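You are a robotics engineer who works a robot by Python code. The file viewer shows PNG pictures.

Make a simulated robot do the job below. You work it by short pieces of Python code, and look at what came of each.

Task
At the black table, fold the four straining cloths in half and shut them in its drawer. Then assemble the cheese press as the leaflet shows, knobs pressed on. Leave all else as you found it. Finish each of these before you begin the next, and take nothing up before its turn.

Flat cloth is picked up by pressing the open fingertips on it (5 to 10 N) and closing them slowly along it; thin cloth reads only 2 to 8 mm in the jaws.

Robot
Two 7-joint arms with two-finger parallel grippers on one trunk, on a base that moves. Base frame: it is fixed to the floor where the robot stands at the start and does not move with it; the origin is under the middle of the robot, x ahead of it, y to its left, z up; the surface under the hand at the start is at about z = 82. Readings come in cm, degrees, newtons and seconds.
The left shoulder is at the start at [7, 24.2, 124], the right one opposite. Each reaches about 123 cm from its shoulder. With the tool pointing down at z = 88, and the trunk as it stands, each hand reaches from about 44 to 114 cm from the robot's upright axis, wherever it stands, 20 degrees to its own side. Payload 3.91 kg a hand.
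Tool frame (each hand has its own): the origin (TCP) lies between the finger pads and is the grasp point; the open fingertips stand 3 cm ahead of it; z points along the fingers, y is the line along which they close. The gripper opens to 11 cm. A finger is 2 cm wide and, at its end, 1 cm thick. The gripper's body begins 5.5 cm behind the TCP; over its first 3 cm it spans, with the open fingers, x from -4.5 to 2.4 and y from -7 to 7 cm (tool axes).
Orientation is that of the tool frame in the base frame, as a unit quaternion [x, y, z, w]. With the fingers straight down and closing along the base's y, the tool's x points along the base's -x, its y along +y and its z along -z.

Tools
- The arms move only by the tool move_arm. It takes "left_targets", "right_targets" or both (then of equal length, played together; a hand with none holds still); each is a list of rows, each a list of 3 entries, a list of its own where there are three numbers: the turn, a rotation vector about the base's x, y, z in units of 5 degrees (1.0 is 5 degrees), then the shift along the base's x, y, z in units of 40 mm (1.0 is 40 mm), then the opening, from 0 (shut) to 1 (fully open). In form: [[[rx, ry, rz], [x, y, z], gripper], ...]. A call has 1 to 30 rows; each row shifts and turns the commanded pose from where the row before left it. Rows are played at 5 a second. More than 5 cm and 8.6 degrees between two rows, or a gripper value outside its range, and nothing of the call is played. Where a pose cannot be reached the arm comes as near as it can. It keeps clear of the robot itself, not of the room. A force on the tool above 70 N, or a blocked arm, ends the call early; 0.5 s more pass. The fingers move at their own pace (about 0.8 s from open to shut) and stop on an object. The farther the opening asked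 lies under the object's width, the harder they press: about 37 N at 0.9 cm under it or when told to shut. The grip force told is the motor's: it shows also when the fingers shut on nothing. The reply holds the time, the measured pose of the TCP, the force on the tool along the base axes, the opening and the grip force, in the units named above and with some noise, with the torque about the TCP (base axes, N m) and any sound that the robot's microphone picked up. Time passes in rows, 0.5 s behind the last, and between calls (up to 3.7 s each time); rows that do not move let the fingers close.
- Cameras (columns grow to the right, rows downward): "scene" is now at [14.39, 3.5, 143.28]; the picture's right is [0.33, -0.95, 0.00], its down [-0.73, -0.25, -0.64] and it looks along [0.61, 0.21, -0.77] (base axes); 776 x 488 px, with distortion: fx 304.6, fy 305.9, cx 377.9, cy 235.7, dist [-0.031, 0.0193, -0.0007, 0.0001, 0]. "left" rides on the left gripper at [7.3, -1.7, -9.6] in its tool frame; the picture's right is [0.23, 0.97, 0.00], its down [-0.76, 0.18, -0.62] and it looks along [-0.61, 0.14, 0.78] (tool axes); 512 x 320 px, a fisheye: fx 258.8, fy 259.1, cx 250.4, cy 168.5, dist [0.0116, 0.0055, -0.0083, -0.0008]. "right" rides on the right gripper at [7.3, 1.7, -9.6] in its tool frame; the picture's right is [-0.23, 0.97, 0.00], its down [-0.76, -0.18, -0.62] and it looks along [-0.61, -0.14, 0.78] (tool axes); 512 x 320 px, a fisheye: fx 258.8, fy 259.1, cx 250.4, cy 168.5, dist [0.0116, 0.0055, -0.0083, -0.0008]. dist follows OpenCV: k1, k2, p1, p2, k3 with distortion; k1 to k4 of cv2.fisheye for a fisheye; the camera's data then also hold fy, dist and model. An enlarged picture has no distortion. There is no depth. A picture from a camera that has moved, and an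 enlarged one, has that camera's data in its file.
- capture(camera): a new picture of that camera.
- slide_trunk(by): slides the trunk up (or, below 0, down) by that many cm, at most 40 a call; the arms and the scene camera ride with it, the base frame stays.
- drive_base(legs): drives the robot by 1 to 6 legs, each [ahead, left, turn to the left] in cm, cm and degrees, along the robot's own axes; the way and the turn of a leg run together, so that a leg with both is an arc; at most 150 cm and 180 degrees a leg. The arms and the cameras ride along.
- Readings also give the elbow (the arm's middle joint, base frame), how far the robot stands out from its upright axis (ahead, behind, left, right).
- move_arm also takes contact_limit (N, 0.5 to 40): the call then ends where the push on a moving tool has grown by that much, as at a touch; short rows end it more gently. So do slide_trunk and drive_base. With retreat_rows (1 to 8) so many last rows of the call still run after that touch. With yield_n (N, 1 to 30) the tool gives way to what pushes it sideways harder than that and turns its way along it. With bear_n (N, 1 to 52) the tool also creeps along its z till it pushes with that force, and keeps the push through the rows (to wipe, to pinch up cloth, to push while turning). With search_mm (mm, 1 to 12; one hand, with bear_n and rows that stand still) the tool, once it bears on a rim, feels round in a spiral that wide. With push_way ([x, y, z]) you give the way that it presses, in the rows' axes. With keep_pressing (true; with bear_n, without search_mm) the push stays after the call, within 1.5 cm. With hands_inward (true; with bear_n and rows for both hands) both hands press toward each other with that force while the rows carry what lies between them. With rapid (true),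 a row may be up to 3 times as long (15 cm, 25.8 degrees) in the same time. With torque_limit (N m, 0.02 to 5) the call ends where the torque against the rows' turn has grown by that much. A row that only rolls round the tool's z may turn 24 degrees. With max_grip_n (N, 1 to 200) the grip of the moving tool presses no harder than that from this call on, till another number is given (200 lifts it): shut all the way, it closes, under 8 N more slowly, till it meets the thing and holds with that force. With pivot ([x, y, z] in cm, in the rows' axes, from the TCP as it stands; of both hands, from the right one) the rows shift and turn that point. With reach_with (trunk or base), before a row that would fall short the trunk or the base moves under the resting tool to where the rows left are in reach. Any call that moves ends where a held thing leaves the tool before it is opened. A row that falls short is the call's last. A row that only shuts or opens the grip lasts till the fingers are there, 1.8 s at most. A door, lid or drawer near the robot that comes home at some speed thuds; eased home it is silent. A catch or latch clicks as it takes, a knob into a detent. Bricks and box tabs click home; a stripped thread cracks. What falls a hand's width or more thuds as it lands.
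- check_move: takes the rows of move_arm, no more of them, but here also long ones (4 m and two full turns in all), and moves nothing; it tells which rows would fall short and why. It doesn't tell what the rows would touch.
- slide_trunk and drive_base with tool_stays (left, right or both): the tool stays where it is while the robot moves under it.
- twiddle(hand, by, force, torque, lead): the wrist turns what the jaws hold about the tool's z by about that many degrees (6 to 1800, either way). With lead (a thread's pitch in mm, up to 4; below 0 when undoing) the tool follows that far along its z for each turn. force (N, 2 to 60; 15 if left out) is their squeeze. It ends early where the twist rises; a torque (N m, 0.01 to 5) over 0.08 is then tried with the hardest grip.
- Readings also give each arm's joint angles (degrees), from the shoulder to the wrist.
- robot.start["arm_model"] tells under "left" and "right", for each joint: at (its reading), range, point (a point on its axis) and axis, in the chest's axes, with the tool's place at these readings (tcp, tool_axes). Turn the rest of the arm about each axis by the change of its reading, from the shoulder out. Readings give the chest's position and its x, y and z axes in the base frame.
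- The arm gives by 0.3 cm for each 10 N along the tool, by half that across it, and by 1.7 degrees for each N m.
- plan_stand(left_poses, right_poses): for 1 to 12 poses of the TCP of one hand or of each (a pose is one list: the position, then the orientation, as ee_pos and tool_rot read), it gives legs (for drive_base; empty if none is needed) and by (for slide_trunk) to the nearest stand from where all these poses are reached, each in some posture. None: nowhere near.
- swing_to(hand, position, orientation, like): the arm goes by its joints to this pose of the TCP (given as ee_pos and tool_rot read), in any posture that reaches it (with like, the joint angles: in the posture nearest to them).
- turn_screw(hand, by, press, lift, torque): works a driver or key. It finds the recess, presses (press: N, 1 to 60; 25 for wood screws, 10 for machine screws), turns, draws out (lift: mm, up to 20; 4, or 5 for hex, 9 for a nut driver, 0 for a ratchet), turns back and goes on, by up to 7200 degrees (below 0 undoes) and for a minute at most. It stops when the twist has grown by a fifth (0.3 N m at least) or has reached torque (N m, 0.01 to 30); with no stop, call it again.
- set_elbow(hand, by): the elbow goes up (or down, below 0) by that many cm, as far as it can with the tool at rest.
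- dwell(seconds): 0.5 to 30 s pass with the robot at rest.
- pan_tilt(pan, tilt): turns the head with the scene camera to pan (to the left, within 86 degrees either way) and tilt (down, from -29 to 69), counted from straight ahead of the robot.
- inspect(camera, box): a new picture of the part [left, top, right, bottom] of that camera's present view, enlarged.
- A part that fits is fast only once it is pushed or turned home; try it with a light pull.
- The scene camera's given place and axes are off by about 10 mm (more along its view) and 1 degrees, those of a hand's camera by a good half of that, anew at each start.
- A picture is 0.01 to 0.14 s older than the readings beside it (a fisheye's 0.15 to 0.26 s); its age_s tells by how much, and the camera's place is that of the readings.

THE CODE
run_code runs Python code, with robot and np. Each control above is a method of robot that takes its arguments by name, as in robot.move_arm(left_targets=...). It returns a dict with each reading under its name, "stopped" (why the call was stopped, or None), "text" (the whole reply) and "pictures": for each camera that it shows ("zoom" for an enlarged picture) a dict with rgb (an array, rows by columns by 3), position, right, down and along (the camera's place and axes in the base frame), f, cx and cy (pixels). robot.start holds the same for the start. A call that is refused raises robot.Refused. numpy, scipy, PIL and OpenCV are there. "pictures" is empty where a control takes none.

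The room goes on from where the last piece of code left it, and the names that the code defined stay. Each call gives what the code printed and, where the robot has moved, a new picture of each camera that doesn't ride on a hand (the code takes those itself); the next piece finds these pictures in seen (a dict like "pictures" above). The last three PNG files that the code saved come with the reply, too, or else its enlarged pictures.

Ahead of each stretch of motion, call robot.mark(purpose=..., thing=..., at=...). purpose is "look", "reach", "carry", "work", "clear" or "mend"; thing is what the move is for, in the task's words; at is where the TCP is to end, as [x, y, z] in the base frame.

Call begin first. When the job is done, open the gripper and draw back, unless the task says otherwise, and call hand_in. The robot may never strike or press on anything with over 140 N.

Request:
begin()

```text
The code runs in /workdir/runs/start0.
t: 0.0
left_ee_pos: [54.46, 49.41, 88.46]
left_tool_rot: [0.0, 1.0, -0.001, -0.001]
left_contact_force: [0.0, 0.0, 0.0]
left_moment: [0.0, 0.0, 0.0]
left_grip_width: 10.99
left_finger_force: 0.1
left_joint angles: [-0.7, 64.9, -4.1, 124.6, 66.1, -100.1, 33.1]
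left_elbow: [10.4, 73.1, 100.8]
right_ee_pos: [87.03, 6.87, 89.13]
right_tool_rot: [0.001, 1.0, 0.0, 0.0]
right_contact_force: [0.0, 0.0, 0.0]
right_moment: [0.0, 0.0, 0.0]
right_grip_width: 10.99
right_finger_force: 0.0
right_joint angles: [47.5, -1.3, -34.4, 76.7, 26.7, -115.9, 38.4]
right_elbow: [48.9, -20.9, 89.7]
trunk travel left (down, up): [-68.5, 25.5]
robot x, y, heading: [0.14, -0.19, 0.1]
stands out: [94.0, 27.0, 84.0, 32.0]
chest position: [0.99, 0.57, 123.91]
chest axes: [[1.0, 0.0, -0.008], [0.0, 1.0, -0.0046], [0.008, 0.0046, 1.0]]
head pan, tilt: [19.0, 49.7]
at 0 s; pictures: scene
```

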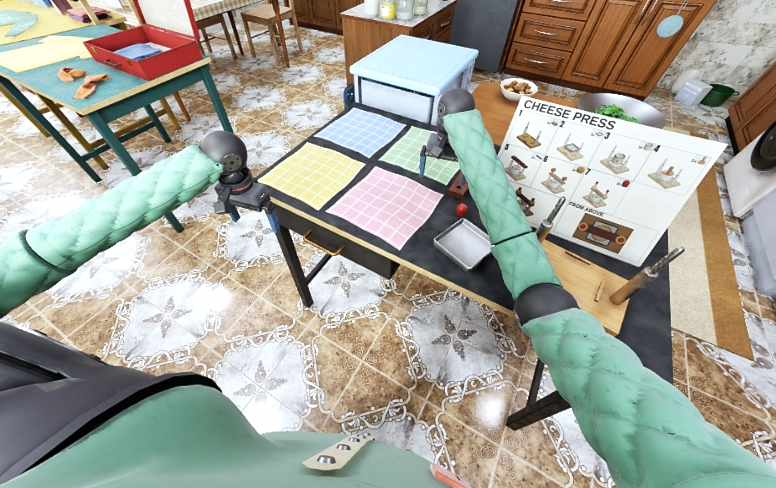

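```python
import numpy as np, cv2, json
from PIL import Image
def save(p,name): Image.fromarray(p['rgb']).save(name)
print(robot.start.keys())
print(robot.start['arm_model'])
for k,v in robot.start['pictures'].items(): print(k,{a:b for a,b in v.items() if a!='rgb'})
r=robot.inspect(camera='scene',box=[490,85,735,270]); print(r['text']); save(r['pictures']['zoom'],'a.png'); print(r['pictures']['zoom']['rgb'].shape)
r=robot.inspect(camera='scene',box=[240,90,500,300]); save(r['pictures']['zoom'],'b.png')
r=robot.inspect(camera='scene',box=[420,150,700,350]); save(r['pictures']['zoom'],'c.png')
```

```text
dict_keys(['stopped', 'text', 't', 'left_ee_pos', 'left_tool_rot', 'left_contact_force', 'left_moment', 'left_grip_width', 'left_finger_force', 'left_joint angles', 'left_elbow', 'right_ee_pos', 'right_tool_rot', 'right_contact_force', 'right_moment', 'right_grip_width', 'right_finger_force', 'right_joint angles', 'right_elbow', 'trunk travel left (down, up)', 'robot x, y, heading', 'stands out', 'chest position', 'chest axes', 'head pan, tilt', 'pictures', 'arm_model'])
{'left': {'at': [-0.66, 64.93, -4.11, 124.55, 66.15, -100.05, 33.15], 'range': [[-66.0, 170.0], [-23.0, 147.0], [-147.0, 147.0], [2.0, 144.0], [-164.0, 164.0], [-115.0, 115.0], [-172.0, 172.0]], 'point': [[6.0, 15.02, 0.19], [6.0, 23.68, 0.23], [5.98, 38.41, -6.58], [9.62, 72.66, -22.71], [24.85, 66.75, -21.24], [52.76, 48.44, -15.08], [52.84, 48.48, -20.58]], 'axis': [[0.0, -1.0, -0.0046], [1.0, 0.0001, -0.0035], [0.0015, -0.9077, 0.4196], [-0.0748, -0.4185, -0.9051], [-0.8221, 0.5396, -0.1816], [-0.5464, -0.8374, -0.0144], [-0.0138, -0.0082, 0.9999]], 'slides': [False, False, False, False, False, False, False], 'tcp': [53.02, 48.59, -34.07], 'tool_axes': [[-0.9999, -0.0003, -0.0138], [-0.0004, 1.0, 0.0082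], [0.0138, 0.0082, -0.9999]]}, 'right': {'at': [47.46, -1.31, -34.41, 76.68, 26.66, -115.9, 38.35], 'range': [[-66.0, 170.0], [-23.0, 147.0], [-147.0, 147.0], [2.0, 144.0], [-164.0, 164.0], [-115.0, 115.0], [-172.0, 172.0]], 'point': [[6.01, -16.15, 0.05], [6.01, -24.82, 0.01], [18.04, -24.39, -10.86], [48.15, -21.32, -33.91], [61.54, -12.88, -29.63], [85.29, 5.9, -14.28], [85.38, 5.94, -19.78]], 'axis': [[0.0, -1.0, -0.0046], [-0.6702, 0.0034, -0.7421], [0.742, 0.026, -0.6699], [0.3928, -0.8266, 0.4029], [0.6997, 0.553, 0.4524], [0.6188, -0.7855, 0.0031], [0.0156, 0.0083, -0.9998]], 'slides': [False, False, False, False, False, False, False], 'tcp': [85.59, 6.06, -33.27], 'tool_axes': [[-0.9999, 0.0021, -0.0156], [0.002, 1.0, 0.0084], [0.0156, 0.0083, -0.9998]]}}
scene {'position': array([ 14.39,   3.5 , 143.28]), 'right': array([ 0.3262, -0.9453,  0.0017]), 'down': array([-0.7257, -0.2516, -0.6404]), 'along': array([ 0.6058,  0.2077, -0.768 ]), 'f': 304.6, 'cx': 377.9, 'cy': 235.7, 'fy': 305.9, 'dist': array([-0.031 ,  0.0193, -0.0007,  0.0001,  0.    ]), 'model': 'radial', 'age_s': 0.049}
right {'position': array([79.81,  8.49, 98.71]), 'right': array([ 0.228 ,  0.9737, -0.0021]), 'down': array([ 0.7619, -0.1771,  0.623 ]), 'along': array([ 0.6063, -0.1436, -0.7822]), 'f': 258.8, 'cx': 250.4, 'cy': 168.5, 'fy': 259.1, 'dist': array([ 0.0116,  0.0055, -0.0083, -0.0008]), 'model': 'fisheye', 'age_s': 0.253}
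left {'position': array([47.25, 47.73, 98.07]), 'right': array([-0.229 ,  0.9735, -0.0019]), 'down': array([0.7627, 0.1806, 0.6211]), 'along': array([ 0.6049,  0.1407, -0.7838]), 'f': 258.8, 'cx': 250.4, 'cy': 168.5, 'fy': 259.1, 'dist': array([ 0.0116,  0.0055, -0.0083, -0.0008]), 'model': 'fisheye', 'age_s': 0.217}
2.62 times; it has an f, cx and cy of its own
(487, 776, 3)
at 0 s; pictures: a.png, b.png, c.png
```

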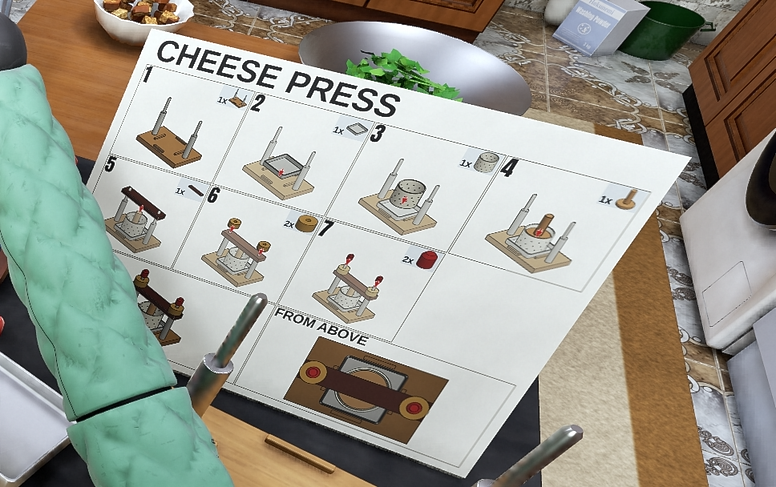

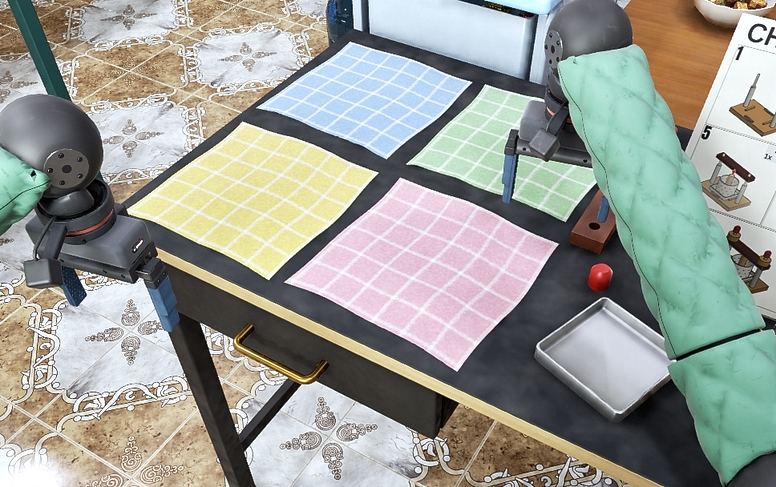

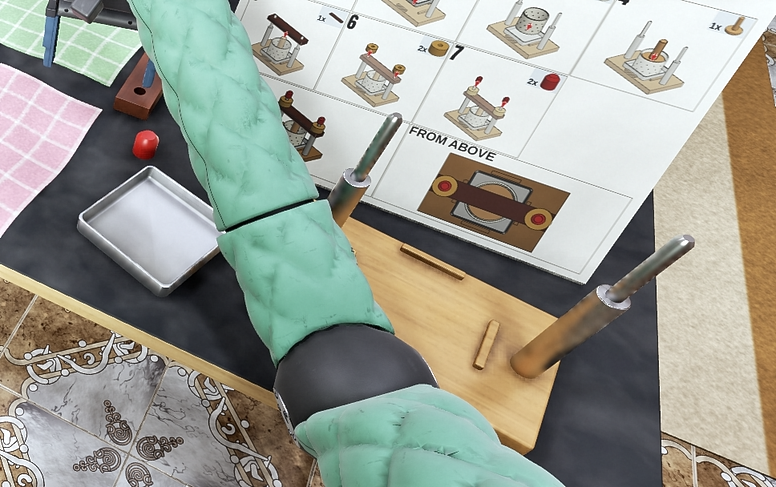

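```python
r=robot.capture(camera='right'); save(r['pictures']['right'],'a.png')
r=robot.capture(camera='left'); save(r['pictures']['left'],'b.png')
r=robot.inspect(camera='scene',box=[500,100,630,190]); save(r['pictures']['zoom'],'c.png')
```

```text
at 0 s; pictures: a.png, b.png, c.png
```

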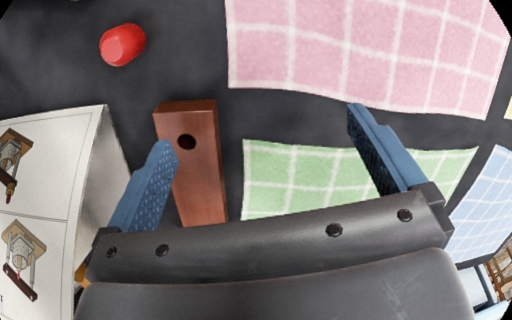

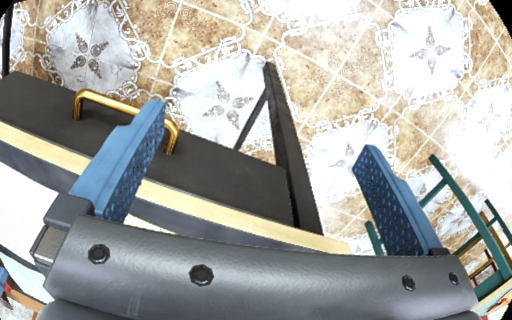

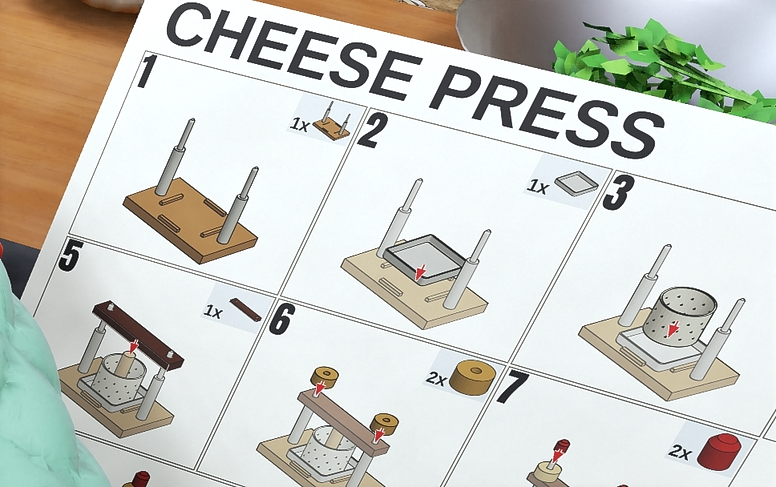

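```python
r=robot.inspect(camera='scene',box=[590,125,720,210]); save(r['pictures']['zoom'],'a.png')
r=robot.inspect(camera='scene',box=[500,145,630,225]); save(r['pictures']['zoom'],'b.png')
r=robot.inspect(camera='scene',box=[550,190,670,265]); save(r['pictures']['zoom'],'c.png')
```

```text
at 0 s; pictures: a.png, b.png, c.png
```

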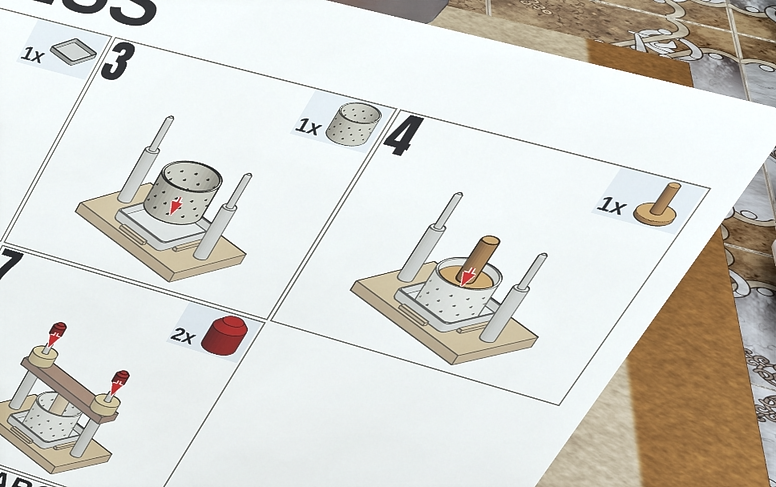

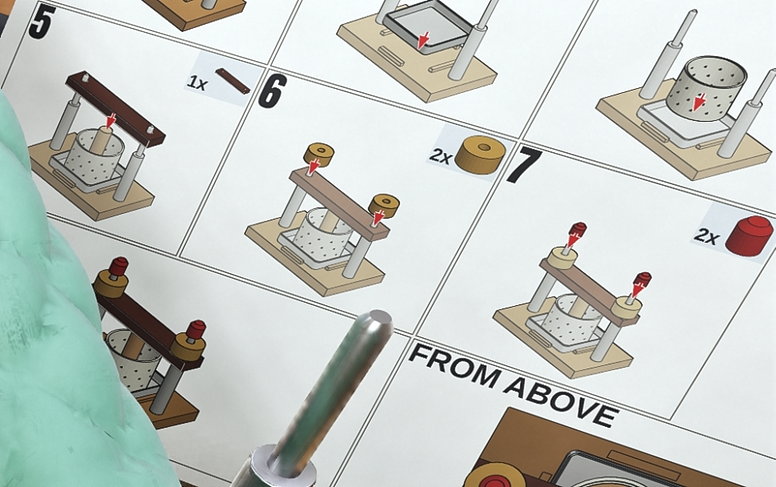

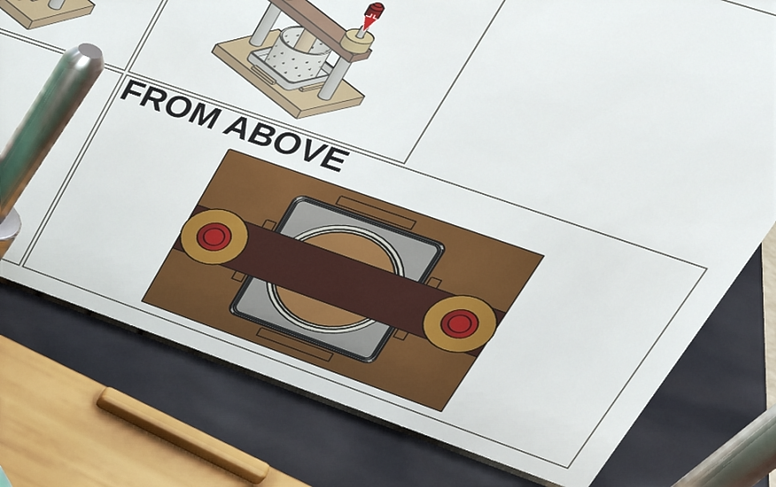

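```python
from scipy.spatial.transform import Rotation as R
def cam_axes(p): return np.array([p['right'],p['down'],p['along']],float)
def proj(p,P):
    P=np.atleast_2d(np.array(P,float)); c=(P-np.array(p['position']))@cam_axes(p).T
    fx=p['f']; fy=p.get('fy',fx); m=p.get('model',None); d=p.get('dist',None)
    if m=='fisheye':
        r=np.hypot(c[:,0],c[:,1]); th=np.arctan2(r,c[:,2]); t2=th*th
        td=th*(1+d[0]*t2+d[1]*t2**2+d[2]*t2**3+d[3]*t2**4); s=td/np.maximum(r,1e-9)
        x=c[:,0]*s; y=c[:,1]*s
    else:
        z=np.where(c[:,2]>1e-3,c[:,2],np.nan)
        x=c[:,0]/z; y=c[:,1]/z
        if d is not None and m=='radial':
            r2=x*x+y*y; k=1+d[0]*r2+d[1]*r2**2+d[4]*r2**3
            x,y=x*k+2*d[2]*x*y+d[3]*(r2+2*x*x), y*k+d[2]*(r2+2*y*y)+2*d[3]*x*y
    return np.stack([x*fx+p['cx'],y*fy+p['cy']],1)
def ray(p,uv):
    uv=np.atleast_2d(np.array(uv,float)); fx=p['f']; fy=p.get('fy',fx); m=p.get('model',None); d=p.get('dist',None)
    K=np.array([[fx,0,p['cx']],[0,fy,p['cy']],[0,0,1.]])
    x=(uv[:,0]-p['cx'])/fx; y=(uv[:,1]-p['cy'])/fy
    if m=='fisheye':
        td=np.hypot(x,y); th=td.copy()
        for _ in range(20):
            t2=th*th; th=td/(1+d[0]*t2+d[1]*t2**2+d[2]*t2**3+d[3]*t2**4)
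        s=np.sin(th)/np.maximum(td,1e-9); c=np.stack([x*s,y*s,np.cos(th)],1)
    elif m=='radial':
        n=cv2.undistortPointsIter(uv.reshape(-1,1,2),K,np.array(d,float),None,None,(cv2.TERM_CRITERIA_COUNT,50,0)).reshape(-1,2)
        c=np.c_[n,np.ones(len(n))]
    else: c=np.stack([x,y,np.ones_like(x)],1)
    v=c@cam_axes(p); return v/np.linalg.norm(v,axis=1,keepdims=True)
def hit(p,uv,z):
    v=ray(p,uv); o=np.array(p['position'],float); t=(z-o[2])/v[:,2]; return o+v*t[:,None]
def tri(obs):
    A=np.zeros((3,3)); b=np.zeros(3); L=[]
    for p,uv in obs:
        v=ray(p,uv)[0]; o=np.array(p['position'],float); M=np.eye(3)-np.outer(v,v); A+=M; b+=M@o; L.append((M,o))
    X=np.linalg.solve(A,b); return X,[round(float(np.linalg.norm(M@(X-o))),2) for M,o in L]
def ortho(p,z,x0,x1,y0,y1,s=8,grid=10,name=None):
    H=int((x1-x0)*s); W=int((y1-y0)*s)
    xx,yy=np.meshgrid(x1-np.arange(H)/s,y1-np.arange(W)/s,indexing='ij')
    uv=proj(p,np.c_[xx.ravel(),yy.ravel(),np.full(xx.size,z)]); uv=np.nan_to_num(uv,nan=-1e4).astype(np.float32)
    im=cv2.remap(p['rgb'],uv[:,0].reshape(H,W),uv[:,1].reshape(H,W),cv2.INTER_CUBIC).copy()
    if grid:
        ov=im.copy()
        for x in np.arange(np.ceil(x0/grid)*grid,x1,grid):
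            r_=int((x1-x)*s); cv2.line(ov,(0,r_),(W,r_),(255,255,0),1); cv2.putText(im,'%g'%x,(2,r_-2),0,0.4,(255,0,0),1);cv2.putText(ov,'%g'%x,(2,r_-2),0,0.4,(255,0,0),1)
        for y in np.arange(np.ceil(y0/grid)*grid,y1,grid):
            c_=int((y1-y)*s); cv2.line(ov,(c_,0),(c_,H),(255,255,0),1); cv2.putText(im,'%g'%y,(c_+2,12),0,0.4,(255,0,0),1);cv2.putText(ov,'%g'%y,(c_+2,12),0,0.4,(255,0,0),1)
        im=cv2.addWeighted(im,0.65,ov,0.35,0)
    if name: Image.fromarray(im).save(name)
    return im
S0=robot.capture(camera='scene')['pictures']['scene']
R0=robot.capture(camera='right')['pictures']['right']; L0=robot.capture(camera='left')['pictures']['left']
ortho(S0,82,35,135,-65,75,s=8,name='a.png')
ortho(R0,82,55,125,-20,60,s=10,name='b.png')
Z0=robot.inspect(camera='scene',box=[240,90,500,300])['pictures']['zoom']
print({a:b for a,b in Z0.items() if a!='rgb'})
print(tri([(Z0,(557,243)),(R0,(229,87))]))
print(tri([(Z0,(400,178)),(R0,(487,119))]))
print(tri([(Z0,(408,163)),(R0,(479,149))]))
print(tri([(Z0,(566,221)),(R0,(243,139))]))
```

```text
{'position': array([ 14.39,   3.5 , 143.28]), 'right': array([ 0.3262, -0.9453,  0.0017]), 'down': array([-0.7257, -0.2516, -0.6404]), 'along': array([ 0.6058,  0.2077, -0.768 ]), 'f': 704.2, 'cx': 406.5, 'cy': 338.1, 'age_s': 0.049}
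(array([85.57183596,  6.31328999, 81.03236671]), [0.89, 0.89])
(array([93.51536105, 31.74152782, 79.48129151]), [0.29, 0.29])
(array([97.61836024, 31.89015343, 79.35940336]), [0.38, 0.38])
(array([89.71074101,  6.15816124, 81.53948179]), [0.76, 0.76])
at 0 s; pictures: a.png, b.png
```

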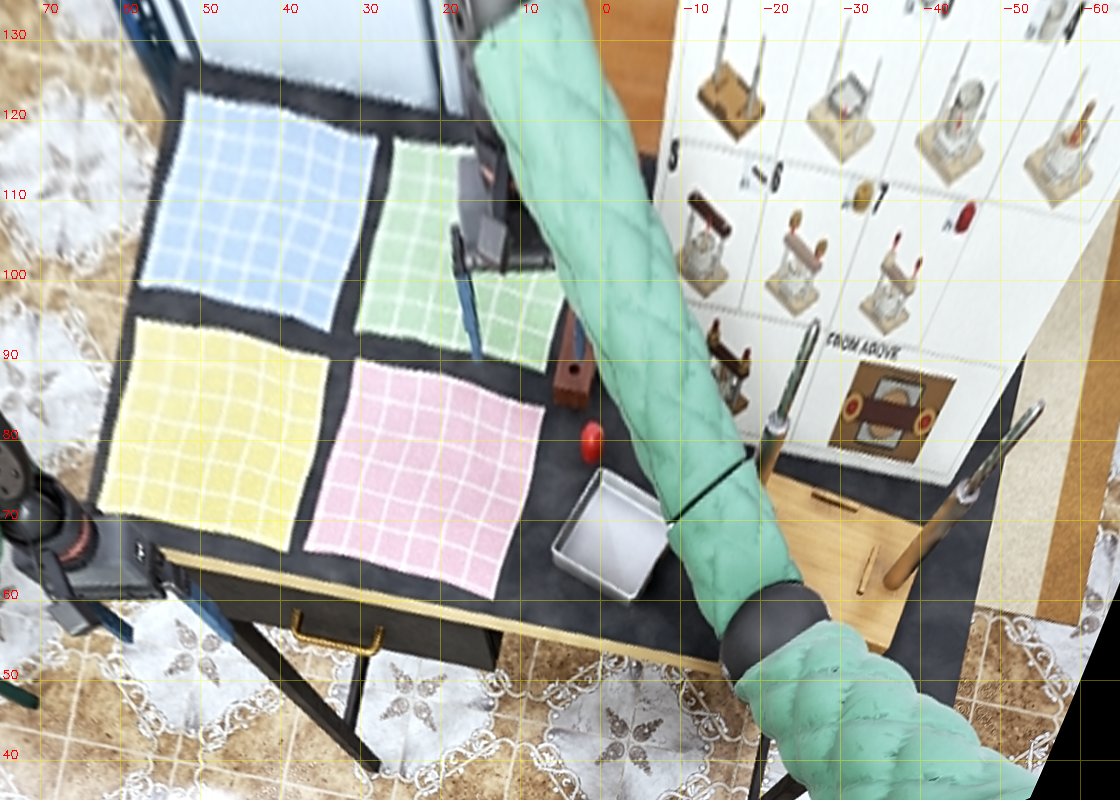

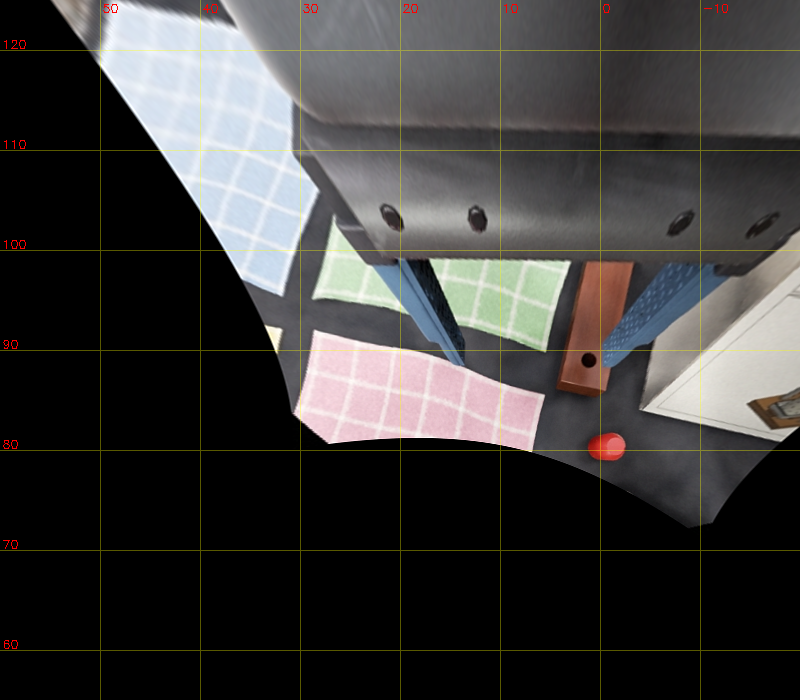

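```python
Z1=robot.inspect(camera='scene',box=[265,195,415,305])['pictures']['zoom']; save(Z1,'a.png')
Z2=robot.inspect(camera='left',box=[0,50,230,200])['pictures']['zoom']; save(Z2,'b.png')
Z3=robot.inspect(camera='scene',box=[325,25,545,165])['pictures']['zoom']; save(Z3,'c.png')
```

```text
at 0 s; pictures: a.png, b.png, c.png
```

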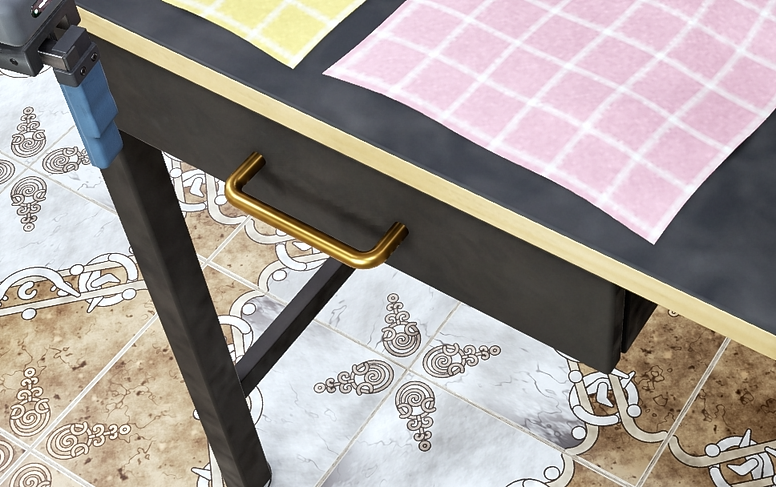

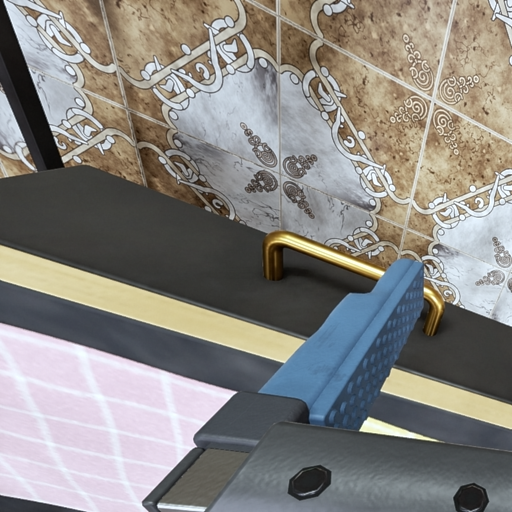

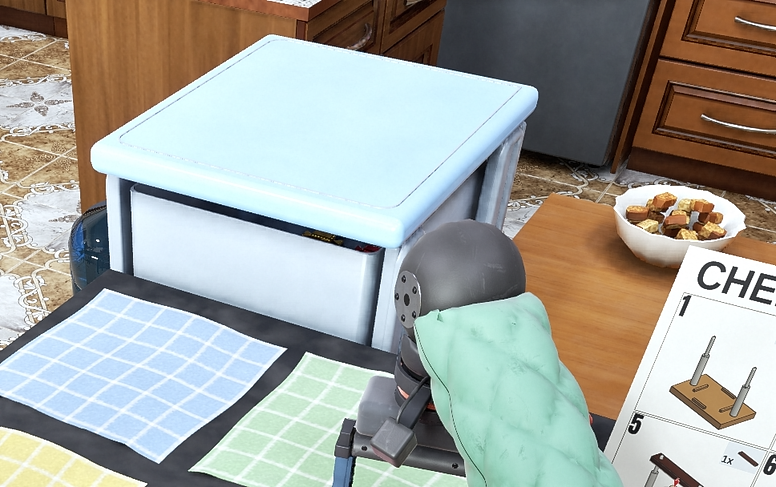

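```python
print('handle right root',tri([(Z1,(400,229)),(Z2,(273,277))]))
print('handle left root',tri([(Z1,(257,158)),(Z2,(431,334))]))
print('handle right corner',tri([(Z1,(366,261)),(Z2,(274,240))]))
print('handle left corner',tri([(Z1,(232,192)),(Z2,(436,299))]))
print('drawer right bottom',tri([(Z1,(610,373)),(Z2,(83,165))]))
print('edge',hit(Z1,[(100,14),(776,322)],82))
print('box bottom',hit(Z3,[(112,275),(375,348)],82), hit(Z3,[(92,150),(400,225)],100), hit(Z3,[(92,150),(400,225)],97))
print('far corner',hit(Z3,[(108,270)],82))
AM=robot.start['arm_model']
def fk(side,q,chest_p,chest_A,pts=False):
    m=AM[side]; Rt=np.eye(3); t=np.zeros(3); P=[]; Ax=[]
    for i in range(7):
        p=np.array(m['point'][i]); a=np.array(m['axis'][i]); a=a/np.linalg.norm(a)
        P.append(Rt@p+t); Ax.append(Rt@a)
        Ri=R.from_rotvec(a*np.radians(q[i]-m['at'][i])).as_matrix()
        t=Rt@(p-Ri@p)+t; Rt=Rt@Ri
    C=np.array(chest_A).T; c=np.array(chest_p)
    pos=C@(Rt@np.array(m['tcp'])+t)+c; rot=C@Rt@np.array(m['tool_axes']).T
    if pts: return pos,rot,np.array(P)@C.T+c,np.array(Ax)@C.T
    return pos,rot
st=robot.start
for s in ('left','right'):
    print(fk(s,st[s+'_joint angles'],st['chest position'],st['chest axes'],True))
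```

```text
handle right root (array([62.31092245, 30.51800772, 74.2850543 ]), [0.59, 0.59])
handle left root (array([65.07994084, 42.36550939, 73.96914367]), [0.69, 0.69])
handle right corner (array([59.12981346, 31.43202878, 74.42789026]), [0.59, 0.59])
handle left corner (array([61.87134277, 42.60918905, 73.62824035]), [0.52, 0.52])
drawer right bottom (array([59.16993029, 15.05910666, 69.29523648]), [0.41, 0.41])
edge [[66.32980387 53.16330147 82.        ]
 [57.1220369   5.52538403 82.        ]]
box bottom [[126.48541505  51.76773125  82.        ]
 [120.81525122  18.6042311   82.        ]] [[116.52978042  48.88616416 100.        ]
 [110.59590339  16.56908876 100.        ]] [[123.60970974  52.03215521  97.        ]
 [117.26451961  17.47498678  97.        ]]
far corner [[127.46456272  52.67345438  82.        ]]
(array([53.6969826 , 48.97663954, 89.17193481]), array([[-1.00001228,  0.00108686,  0.00537165],
       [ 0.00105937,  1.00003487,  0.00419857],
       [-0.00536451,  0.00420912, -1.00004818]]), array([[  6.99152   ,  15.590874  , 123.982908  ],
       [  6.99184011,  24.251058  , 123.983072  ],
       [  6.91246502,  38.94612879, 117.09783311],
       [ 10.41186739,  73.11367848, 100.7614094 ],
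       [ 25.64968316,  67.20047904, 102.13766222],
       [ 53.59705657,  48.90262785, 108.16470856],
       [ 53.63069323,  48.92061554, 102.66387937]]), array([[-3.67996107e-05, -1.00001058e+00,  0.00000000e+00],
       [ 9.99957598e-01,  8.38994857e-05, -1.21985019e-02],
       [ 5.15844919e-03, -9.05554301e-01,  4.24237118e-01],
       [-8.24965710e-02, -4.23153730e-01, -9.02336613e-01],
       [-8.23203895e-01,  5.39242773e-01, -1.77685448e-01],
       [-5.46976045e-01, -8.37163875e-01, -6.44433998e-03],
       [-5.37149839e-03, -4.19844564e-03,  1.00001934e+00]]))
(array([86.33372338,  6.47237847, 89.99734024]), array([[-1.00001852,  0.00273268,  0.00819538],
       [ 0.00270122,  1.00003441,  0.00434213],
       [-0.00820006,  0.00443197, -0.99995571]]), array([[  7.0004    , -15.57977   , 123.98621   ],
       [  7.00008008, -24.249954  , 123.986092  ],
       [ 18.95082299, -23.87278604, 113.02616995],
       [ 48.89332241, -20.91594848,  89.74197829],
       [ 62.31438894, -12.45829462,  93.89047487],
       [ 86.17435862,   6.38755222, 108.99033441],
       [ 86.22362625,   6.40578046, 103.48946927]]), array([[-3.67996107e-05, -1.00001058e+00,  0.00000000e+00],
       [-6.75658773e-01, -1.36607376e-05, -7.37265708e-01],
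       [ 7.37113239e-01,  2.27439019e-02, -6.75441819e-01],
       [ 3.95561802e-01, -8.24894817e-01,  4.03848595e-01],
       [ 7.02921881e-01,  5.54925383e-01,  4.45019499e-01],
       [ 6.19005267e-01, -7.85386288e-01,  1.62858086e-03],
       [ 8.19574430e-03,  4.34232208e-03, -9.99999567e-01]]))
at 0 s; pictures: none, as the robot has not moved
```

```python
ortho(S0,0,-20,220,-100,260,s=3,grid=20,name='a.png')
print(hit(S0,[(180,231),(100,180),(310,305),(512,428)],0))
print(hit(S0,[(80,110),(210,60),(0,66)],76))
```

```text
[[ 90.38671886 160.45801616   0.        ]
 [110.60967436 251.22289591   0.        ]
 [ 72.05348702  60.23687482   0.        ]
 [ 49.61581027 -42.09195008   0.        ]]
[[ 92.29982661 169.6372526   76.        ]
 [157.54251081 152.6910387   76.        ]
 [111.30494518 246.23322031  76.        ]]
at 0 s; pictures: a.png
```

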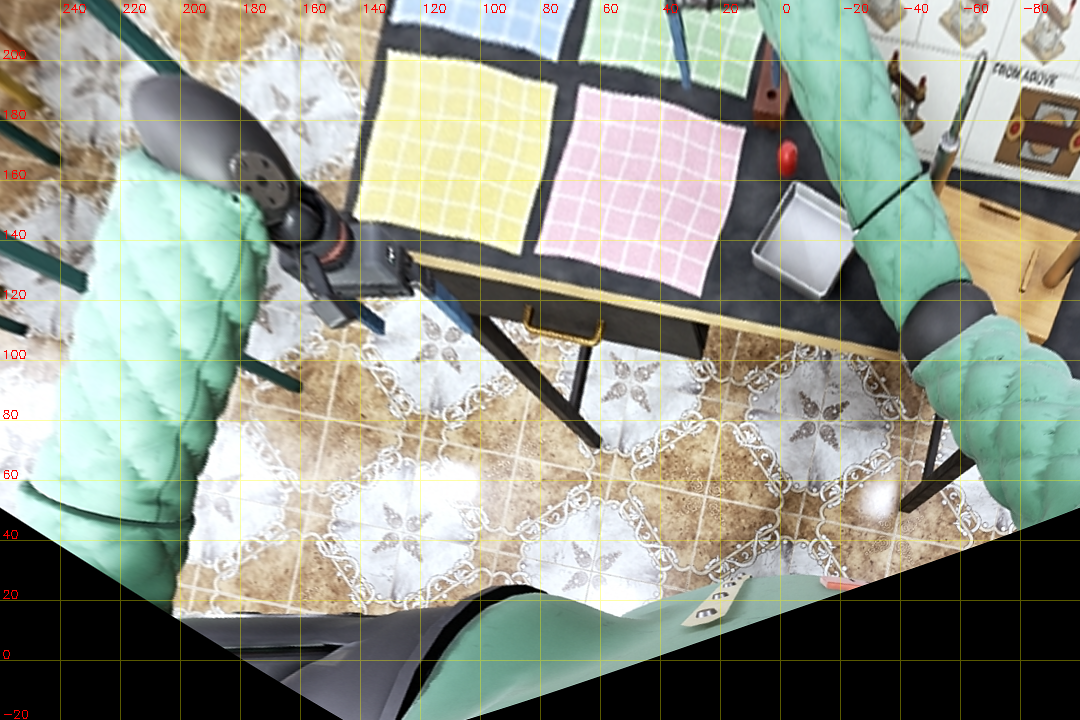

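```python
import pickle
ST={k:v for k,v in robot.start.items() if k not in('pictures',)}
PICS={}
def upd(r):
    for k,v in r.items():
        if k not in ('pictures','text'): ST[k]=v
    return r
def pose(h): return np.array(ST[h+'_ee_pos'],float), R.from_quat(ST[h+'_tool_rot'])
def keep(name,p,cam):
    p=dict(p); p['cam']=cam
    if cam in('left','right'): p['tcp']=pose(cam)[0].copy(); p['quat']=np.array(ST[cam+'_tool_rot'])
    p['base']=list(ST['robot x, y, heading']); p['head']=list(ST['head pan, tilt'])
    PICS[name]=p; return p
def cap(cam,name,file=None):
    r=robot.capture(camera=cam); p=keep(name,r['pictures'][cam],cam)
    if file: save(p,file)
    return p
def zoom(cam,box,name,file=None):
    r=robot.inspect(camera=cam,box=[int(b) for b in box]); p=keep(name,r['pictures']['zoom'],cam)
    if file: save(p,file)
    return p
for n,p,c in [('S0',S0,'scene'),('R0',R0,'right'),('L0',L0,'left'),('Z0',Z0,'scene'),('Z1',Z1,'scene'),('Z2',Z2,'left'),('Z3',Z3,'scene')]: keep(n,p,c)
TH=np.radians(-12.0)
U=np.array([np.cos(TH),np.sin(TH),0]); V=np.array([-np.sin(TH),np.cos(TH),0]); Zv=np.array([0,0,1.])
def W(u,v,z): return u*U+v*V+z*Zv
def T(P): P=np.array(P,float); return np.stack([P@U,P@V,P@Zv],-1)
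def orthoT(p,z,u0,u1,v0,v1,s=10,grid=5,name=None):
    H=int((u1-u0)*s); Wd=int((v1-v0)*s)
    uu,vv=np.meshgrid(u1-np.arange(H)/s,v1-np.arange(Wd)/s,indexing='ij')
    P=uu.reshape(-1,1)*U+vv.reshape(-1,1)*V+z*Zv
    uv=np.nan_to_num(proj(p,P),nan=-1e4).astype(np.float32)
    im=cv2.remap(p['rgb'],uv[:,0].reshape(H,Wd),uv[:,1].reshape(H,Wd),cv2.INTER_CUBIC).copy()
    if grid:
        ov=im.copy(); lab=[]
        for x in np.arange(np.ceil(u0/grid)*grid,u1,grid):
            r_=int(round((u1-x)*s)); cv2.line(ov,(0,r_),(Wd,r_),(255,255,0),1); lab.append(('%g'%x,(2,r_-2)))
        for y in np.arange(np.ceil(v0/grid)*grid,v1,grid):
            c_=int(round((v1-y)*s)); cv2.line(ov,(c_,0),(c_,H),(255,255,0),1); lab.append(('%g'%y,(c_+2,12)))
        im=cv2.addWeighted(im,0.75,ov,0.25,0)
        for t,o in lab: cv2.putText(im,t,o,0,0.4,(255,0,0),1)
    if name: Image.fromarray(im).save(name)
    return im
def show(r=None):
    if r is not None and r.get('stopped'): print('STOPPED:',r['stopped'])
    for h in('left','right'):
        print(h,'T',T(ST[h+'_ee_pos']).round(2),'F(T)',T(ST[h+'_contact_force']).round(1),'w',ST[h+'_grip_width'],'gf',ST[h+'_finger_force'],'elbowT',T(ST[h+'_elbow']).round(0),'q',np.round(ST[h+'_joint angles']).astype(int).tolist())
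    if r is not None:
        known=set(ST.keys())
        for l in r['text'].split('\n'):
            if l.split(':')[0] not in ('t','left_ee_pos','left_tool_rot','left_contact_force','left_moment','left_grip_width','left_finger_force','left_joint angles','left_elbow','right_ee_pos','right_tool_rot','right_contact_force','right_moment','right_grip_width','right_finger_force','right_joint angles','right_elbow','trunk travel left (down, up)','robot x, y, heading','stands out','chest position','chest axes','head pan, tilt'): print('  |',l)
robot.mark(purpose='look',thing='floor beside the black table',at=ST['left_ee_pos'])
r=upd(robot.pan_tilt(pan=85,tilt=42)); show(r)
```

```text
left T [43.02 59.7  88.48] F(T) [0.1 0.2 0.1] w 10.99 gf 0.0 elbowT [ -5.  74. 101.] q [-1, 65, -4, 124, 66, -100, 33]
right T [83.7  24.82 89.13] F(T) [0.3 0.3 0.1] w 10.99 gf 0.1 elbowT [ 52. -10.  90.] q [48, -1, -34, 77, 27, -116, 38]
at 2 s; pictures: scene
```

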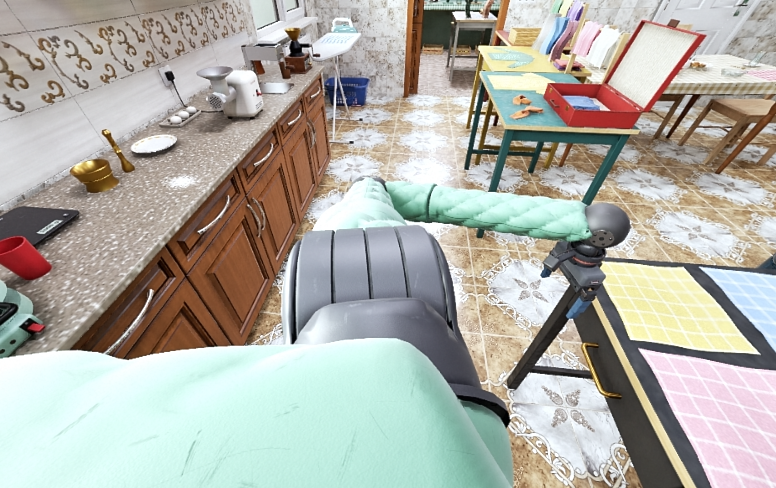

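```python
S1=keep('S1',seen['scene'],'scene')
print(S1['position'])
print('floor line',T(hit(S1,[(246,343),(285,258),(329,172)],0)).round(1))
for z in (85,90): print('top edge',z,T(hit(S1,[(75,343),(200,205),(324,68)],z)).round(1))
for z in (75,80): print('handles',z,T(hit(S1,[(150,300),(228,205),(272,150)],z)).round(1))
print('table leg',T(hit(S1,[(513,386)],0)))
orthoT(S1,82,45,120,15,85,s=10,name='a.png')
orthoT(S0,82,45,120,15,85,s=10,name='b.png')
zoom('scene',[60,40,350,350],'tmp','c.png')
```

```text
[  6.99  10.11 144.53]
floor line [[-73.   80.1   0. ]
 [-73.6 140.3   0. ]
 [-70.8 249.5   0. ]]
top edge 85 [[-63.6  35.3  85. ]
 [-64.1  84.4  85. ]
 [-66.2 255.4  85. ]]
top edge 90 [[-57.9  33.3  90. ]
 [-58.3  78.3  90. ]
 [-60.2 234.9  90. ]]
handles 75 [[-65.2  53.3  75. ]
 [-64.7  97.9  75. ]
 [-64.9 143.5  75. ]]
handles 80 [[-60.2  50.3  80. ]
 [-59.7  91.7  80. ]
 [-59.9 134.   80. ]]
table leg [[58.42794418 74.37667146  0.        ]]
at 2 s; pictures: a.png, b.png, c.png
```

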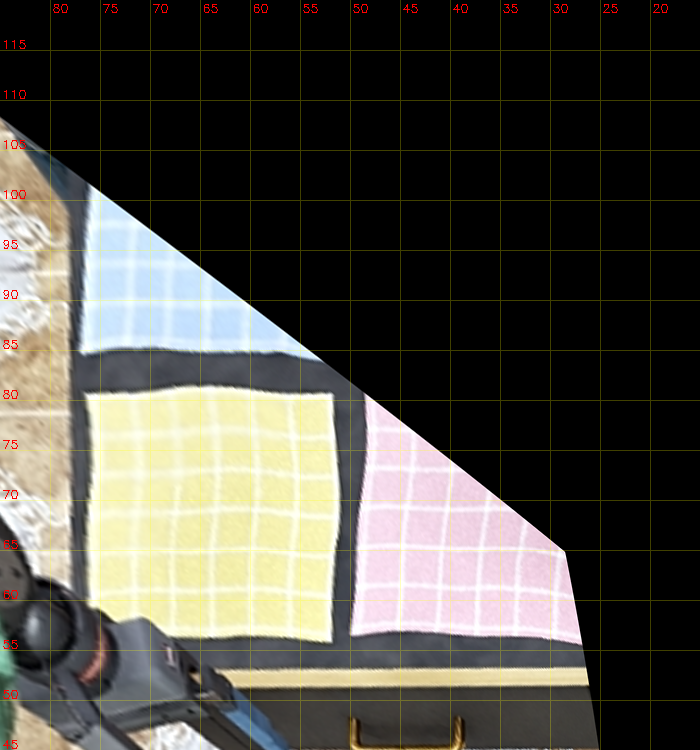

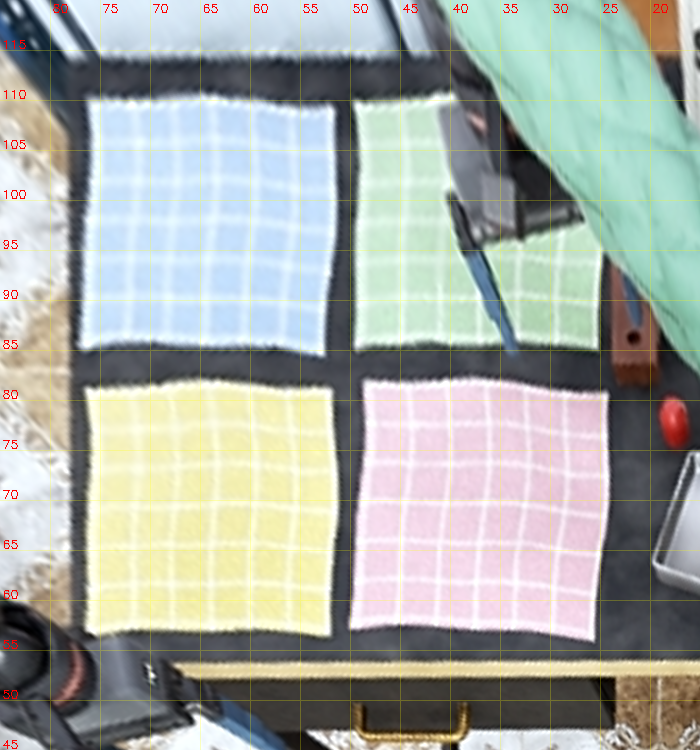

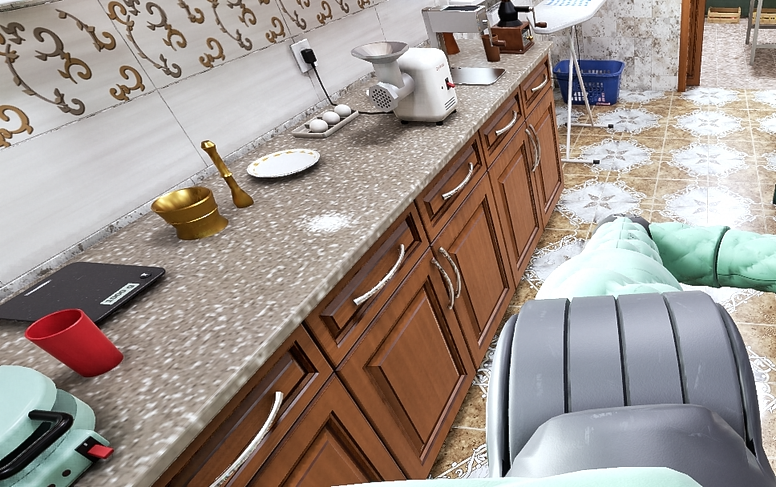

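```python
from scipy.spatial.transform import Slerp
GR={'left':1.0,'right':1.0}
def Rxz(x,z):
    z=np.array(z,float); z/=np.linalg.norm(z); x=np.array(x,float); x-=z*(x@z); x/=np.linalg.norm(x)
    return R.from_matrix(np.stack([x,np.cross(z,x),z],1))
def plan(wps,v=4.0,w=7.5,sm=2.0,start=None,dur=None):
    """wps: {hand:[(pos,rot|None,grip|None),...]}; returns rows per hand (blended corners, eased ends)"""
    H=list(wps); n=len(wps[H[0]]); K={}
    for h in H:
        p,r=pose(h) if start is None else start[h]; g=GR[h]; L=[(p,r,g)]
        for (pp,rr,gg) in wps[h]:
            p=p if pp is None else np.array(pp,float); r=r if rr is None else rr; g=g if gg is None else gg; L.append((p,r,g))
        K[h]=L
    vs=np.broadcast_to(v,(n,)); d=[]
    for i in range(n):
        c=max(max(np.linalg.norm(K[h][i+1][0]-K[h][i][0])/vs[i], np.degrees((K[h][i+1][1]*K[h][i][1].inv()).magnitude())/w) for h in H)
        if dur is not None and dur[i]: c=max(c,dur[i])
        d.append(max(c,0.3))
    t=np.r_[0,np.cumsum(d)]; N=int(np.ceil(t[-1]+sm-1e-6)); t=t*(N-sm)/t[-1]
    out={}
    for h in H:
        P=np.array([k[0] for k in K[h]]); G=np.array([k[2] for k in K[h]]); sl=Slerp(t,R.concatenate([k[1] for k in K[h]]))
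        pp,pr=K[h][0][0],K[h][0][1]; rows=[]
        for i in range(1,N+1):
            ts=np.clip(np.linspace(i-sm,i,15),0,t[-1])
            p=np.array([np.interp(ts,t,P[:,j]).mean() for j in range(3)]); r=sl(ts).mean(); g=float(np.interp(ts,t,G).mean())
            rows.append([((r*pr.inv()).as_rotvec()*180/np.pi/5).tolist(),((p-pp)/4).tolist(),float(np.clip(round(g,4),0,1))]); pp,pr=p,r
        out[h]=rows
    return out
def run(rows,quiet=False,**kw):
    N=len(next(iter(rows.values())))
    for i in range(0,N,30):
        r=upd(robot.move_arm(**{h+'_targets':rows[h][i:i+30] for h in rows},**kw))
        for h in rows: GR[h]=rows[h][i:i+30][-1][2]
        if r.get('stopped'): break
    if not quiet: show(r)
    return r
def chk(rows):
    r=robot.check_move(**{h+'_targets':rows[h][:30] for h in rows}); print(len(next(iter(rows.values()))),'rows:',r['text']); return r
def go(wps,v=4.0,w=7.5,sm=2.0,dur=None,quiet=False,**kw): return run(plan(wps,v,w,sm,dur=dur),quiet=quiet,**kw)
X=np.array([1.,0,0]); Y=np.array([0,1.,0])
wp={'left':[((60,36,97),None,None),((64,22,99),Rxz(Y,-Zv),0.64)],'right':[((83,7,96),None,None),((64,6,99),Rxz(-Y,-Zv),0.64)]}
wp['left'][0]=((59,38,96),R.from_rotvec([0,0,-np.radians(40)])*pose('left')[1],0.85)
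wp['right'][0]=((78,7,97),R.from_rotvec([0,0,np.radians(40)])*pose('right')[1],0.85)
rows=plan(wp); r=chk(rows); print(r.keys())
```

```text
15 rows: every row is in reach
dict_keys(['stopped', 'text', 'every row is in reach', 'pictures'])
at 2 s; pictures: scene
```

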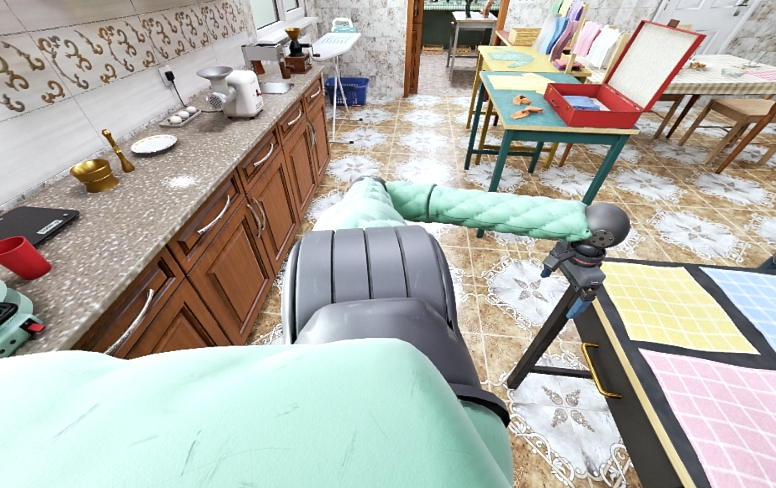

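```python
robot.mark(purpose='reach',thing='yellow straining cloth',at=[64,22,99])
upd(robot.pan_tilt(pan=0,tilt=50))
r=run(rows)
S2=cap('scene','S2'); cap('right','R2','a.png'); cap('left','L2','b.png')
zoom('scene',[330,90,640,300],'Z4','c.png')
```

```text
left T [57.87 34.68 99.1 ] F(T) [-0.3 -0.3 -0.1] w 7.1 gf 0.1 elbowT [ 25.  71. 107.] q [60, 51, -60, 123, 77, -104, -24]
right T [61.27 19.01 99.17] F(T) [ 0.1 -0.1  0.2] w 7.1 gf 0.1 elbowT [ 64. -31. 111.] q [75, 24, -79, 113, 79, -99, -4]
  | left joints allow a turn about the tool's z of: [140.0, -200.0]
  | right joints allow a turn about the tool's z of: [180.0, -160.0]
  | the right forearm leant on something, up to 14 N
at 8 s; pictures: scene, a.png, b.png, c.png
```

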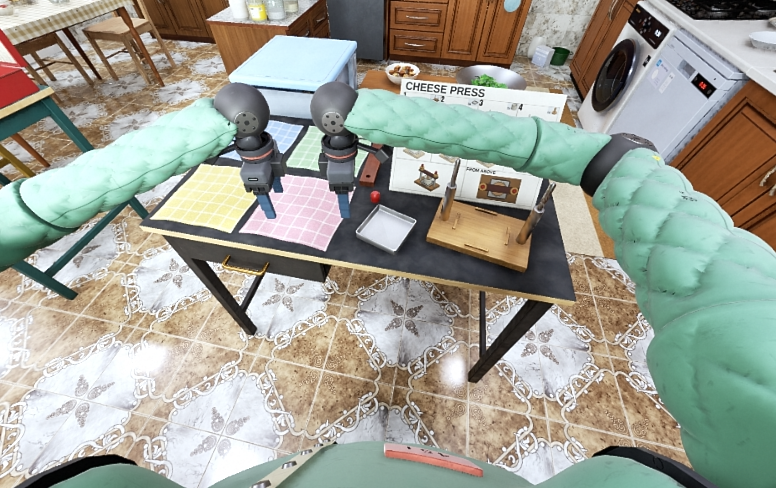

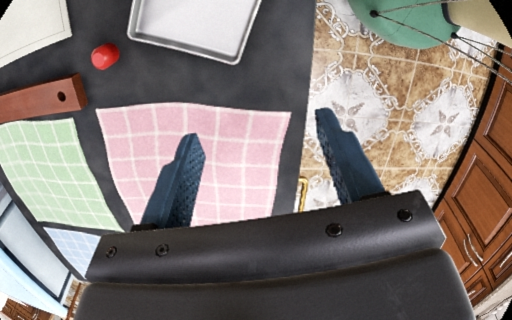

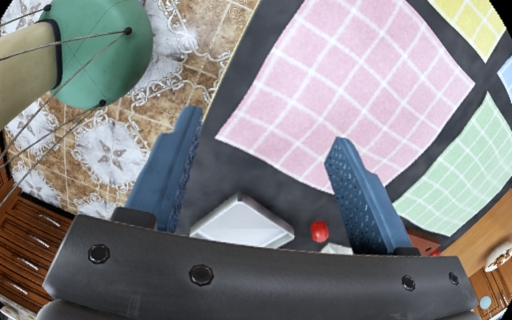

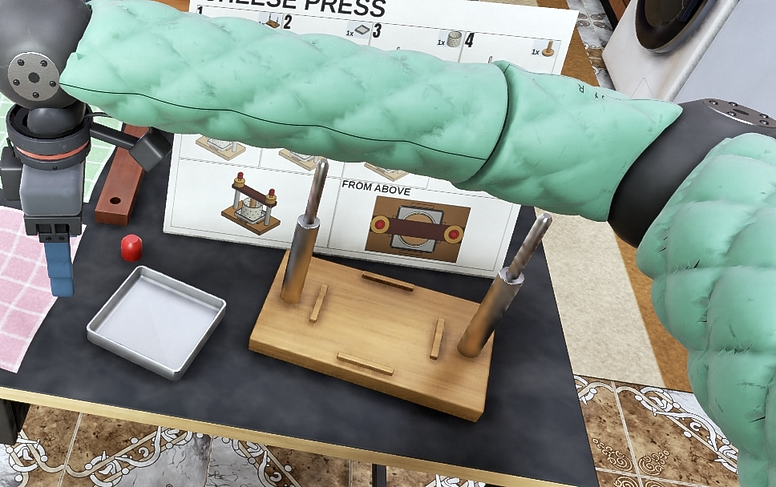

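```python
a=orthoT(S0,84,50,100,-35,30,s=9); b=orthoT(S2,84,50,100,-35,30,s=9)
Image.fromarray(np.hstack([a,b])).save('a.png')
print('leaflet corners before',T(hit(S0,[(640,267)],82)),' after',T(hit(PICS['Z4'],[(497,277),(164,232)],82)), T(hit(R0,[(107,104)],82)), T(hit(PICS['R2'],[(72,36)],82)))
Z4=PICS['Z4']
print(r['text'])
zoom('left',[280,170,512,320],'tmp','b.png'); zoom('scene',[340,60,480,200],'tmp2','c.png')
```

```text
leaflet corners before [[ 81.75279662 -27.31979044  82.        ]]  after [[ 82.17093905 -27.12486378  82.        ]
 [ 81.66767965  13.93117757  82.        ]] [[83.08136532 13.71871915 82.        ]] [[81.4813916 13.0204032 82.       ]]
t: 7.9
left_ee_pos: [63.82, 21.89, 99.1]
left_tool_rot: [0.706, 0.708, 0.0, 0.0]
left_contact_force: [-0.4, -0.2, -0.1]
left_moment: [0.03, -0.04, -0.01]
left_grip_width: 7.1
left_finger_force: 0.1
left_joint angles: [59.5, 51.2, -59.9, 123.4, 76.6, -104.3, -24.4]
left_elbow: [39.3, 64.4, 107.1]
right_ee_pos: [63.88, 5.86, 99.17]
right_tool_rot: [0.707, -0.707, -0.001, 0.001]
right_contact_force: [0.1, -0.1, 0.2]
right_moment: [0.02, 0.02, 0.0]
right_grip_width: 7.1
right_finger_force: 0.1
right_joint angles: [74.8, 24.5, -79.1, 113.2, 78.6, -99.3, -3.6]
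right_elbow: [56.1, -43.4, 111.4]
left joints allow a turn about the tool's z of: [140.0, -200.0]
right joints allow a turn about the tool's z of: [180.0, -160.0]
the right forearm leant on something, up to 14 N
trunk travel left (down, up): [-68.5, 25.5]
robot x, y, heading: [0.14, -0.19, 0.1]
stands out: [70.0, 27.0, 74.0, 51.0]
chest position: [1.17, 0.23, 123.89]
chest axes: [[1.0, -0.0001, -0.0095], [0.0, 1.0, -0.0019], [0.0095, 0.0019, 1.0]]
head pan, tilt: [-0.1, 50.1]
at 8 s; pictures: a.png, b.png, c.png
```

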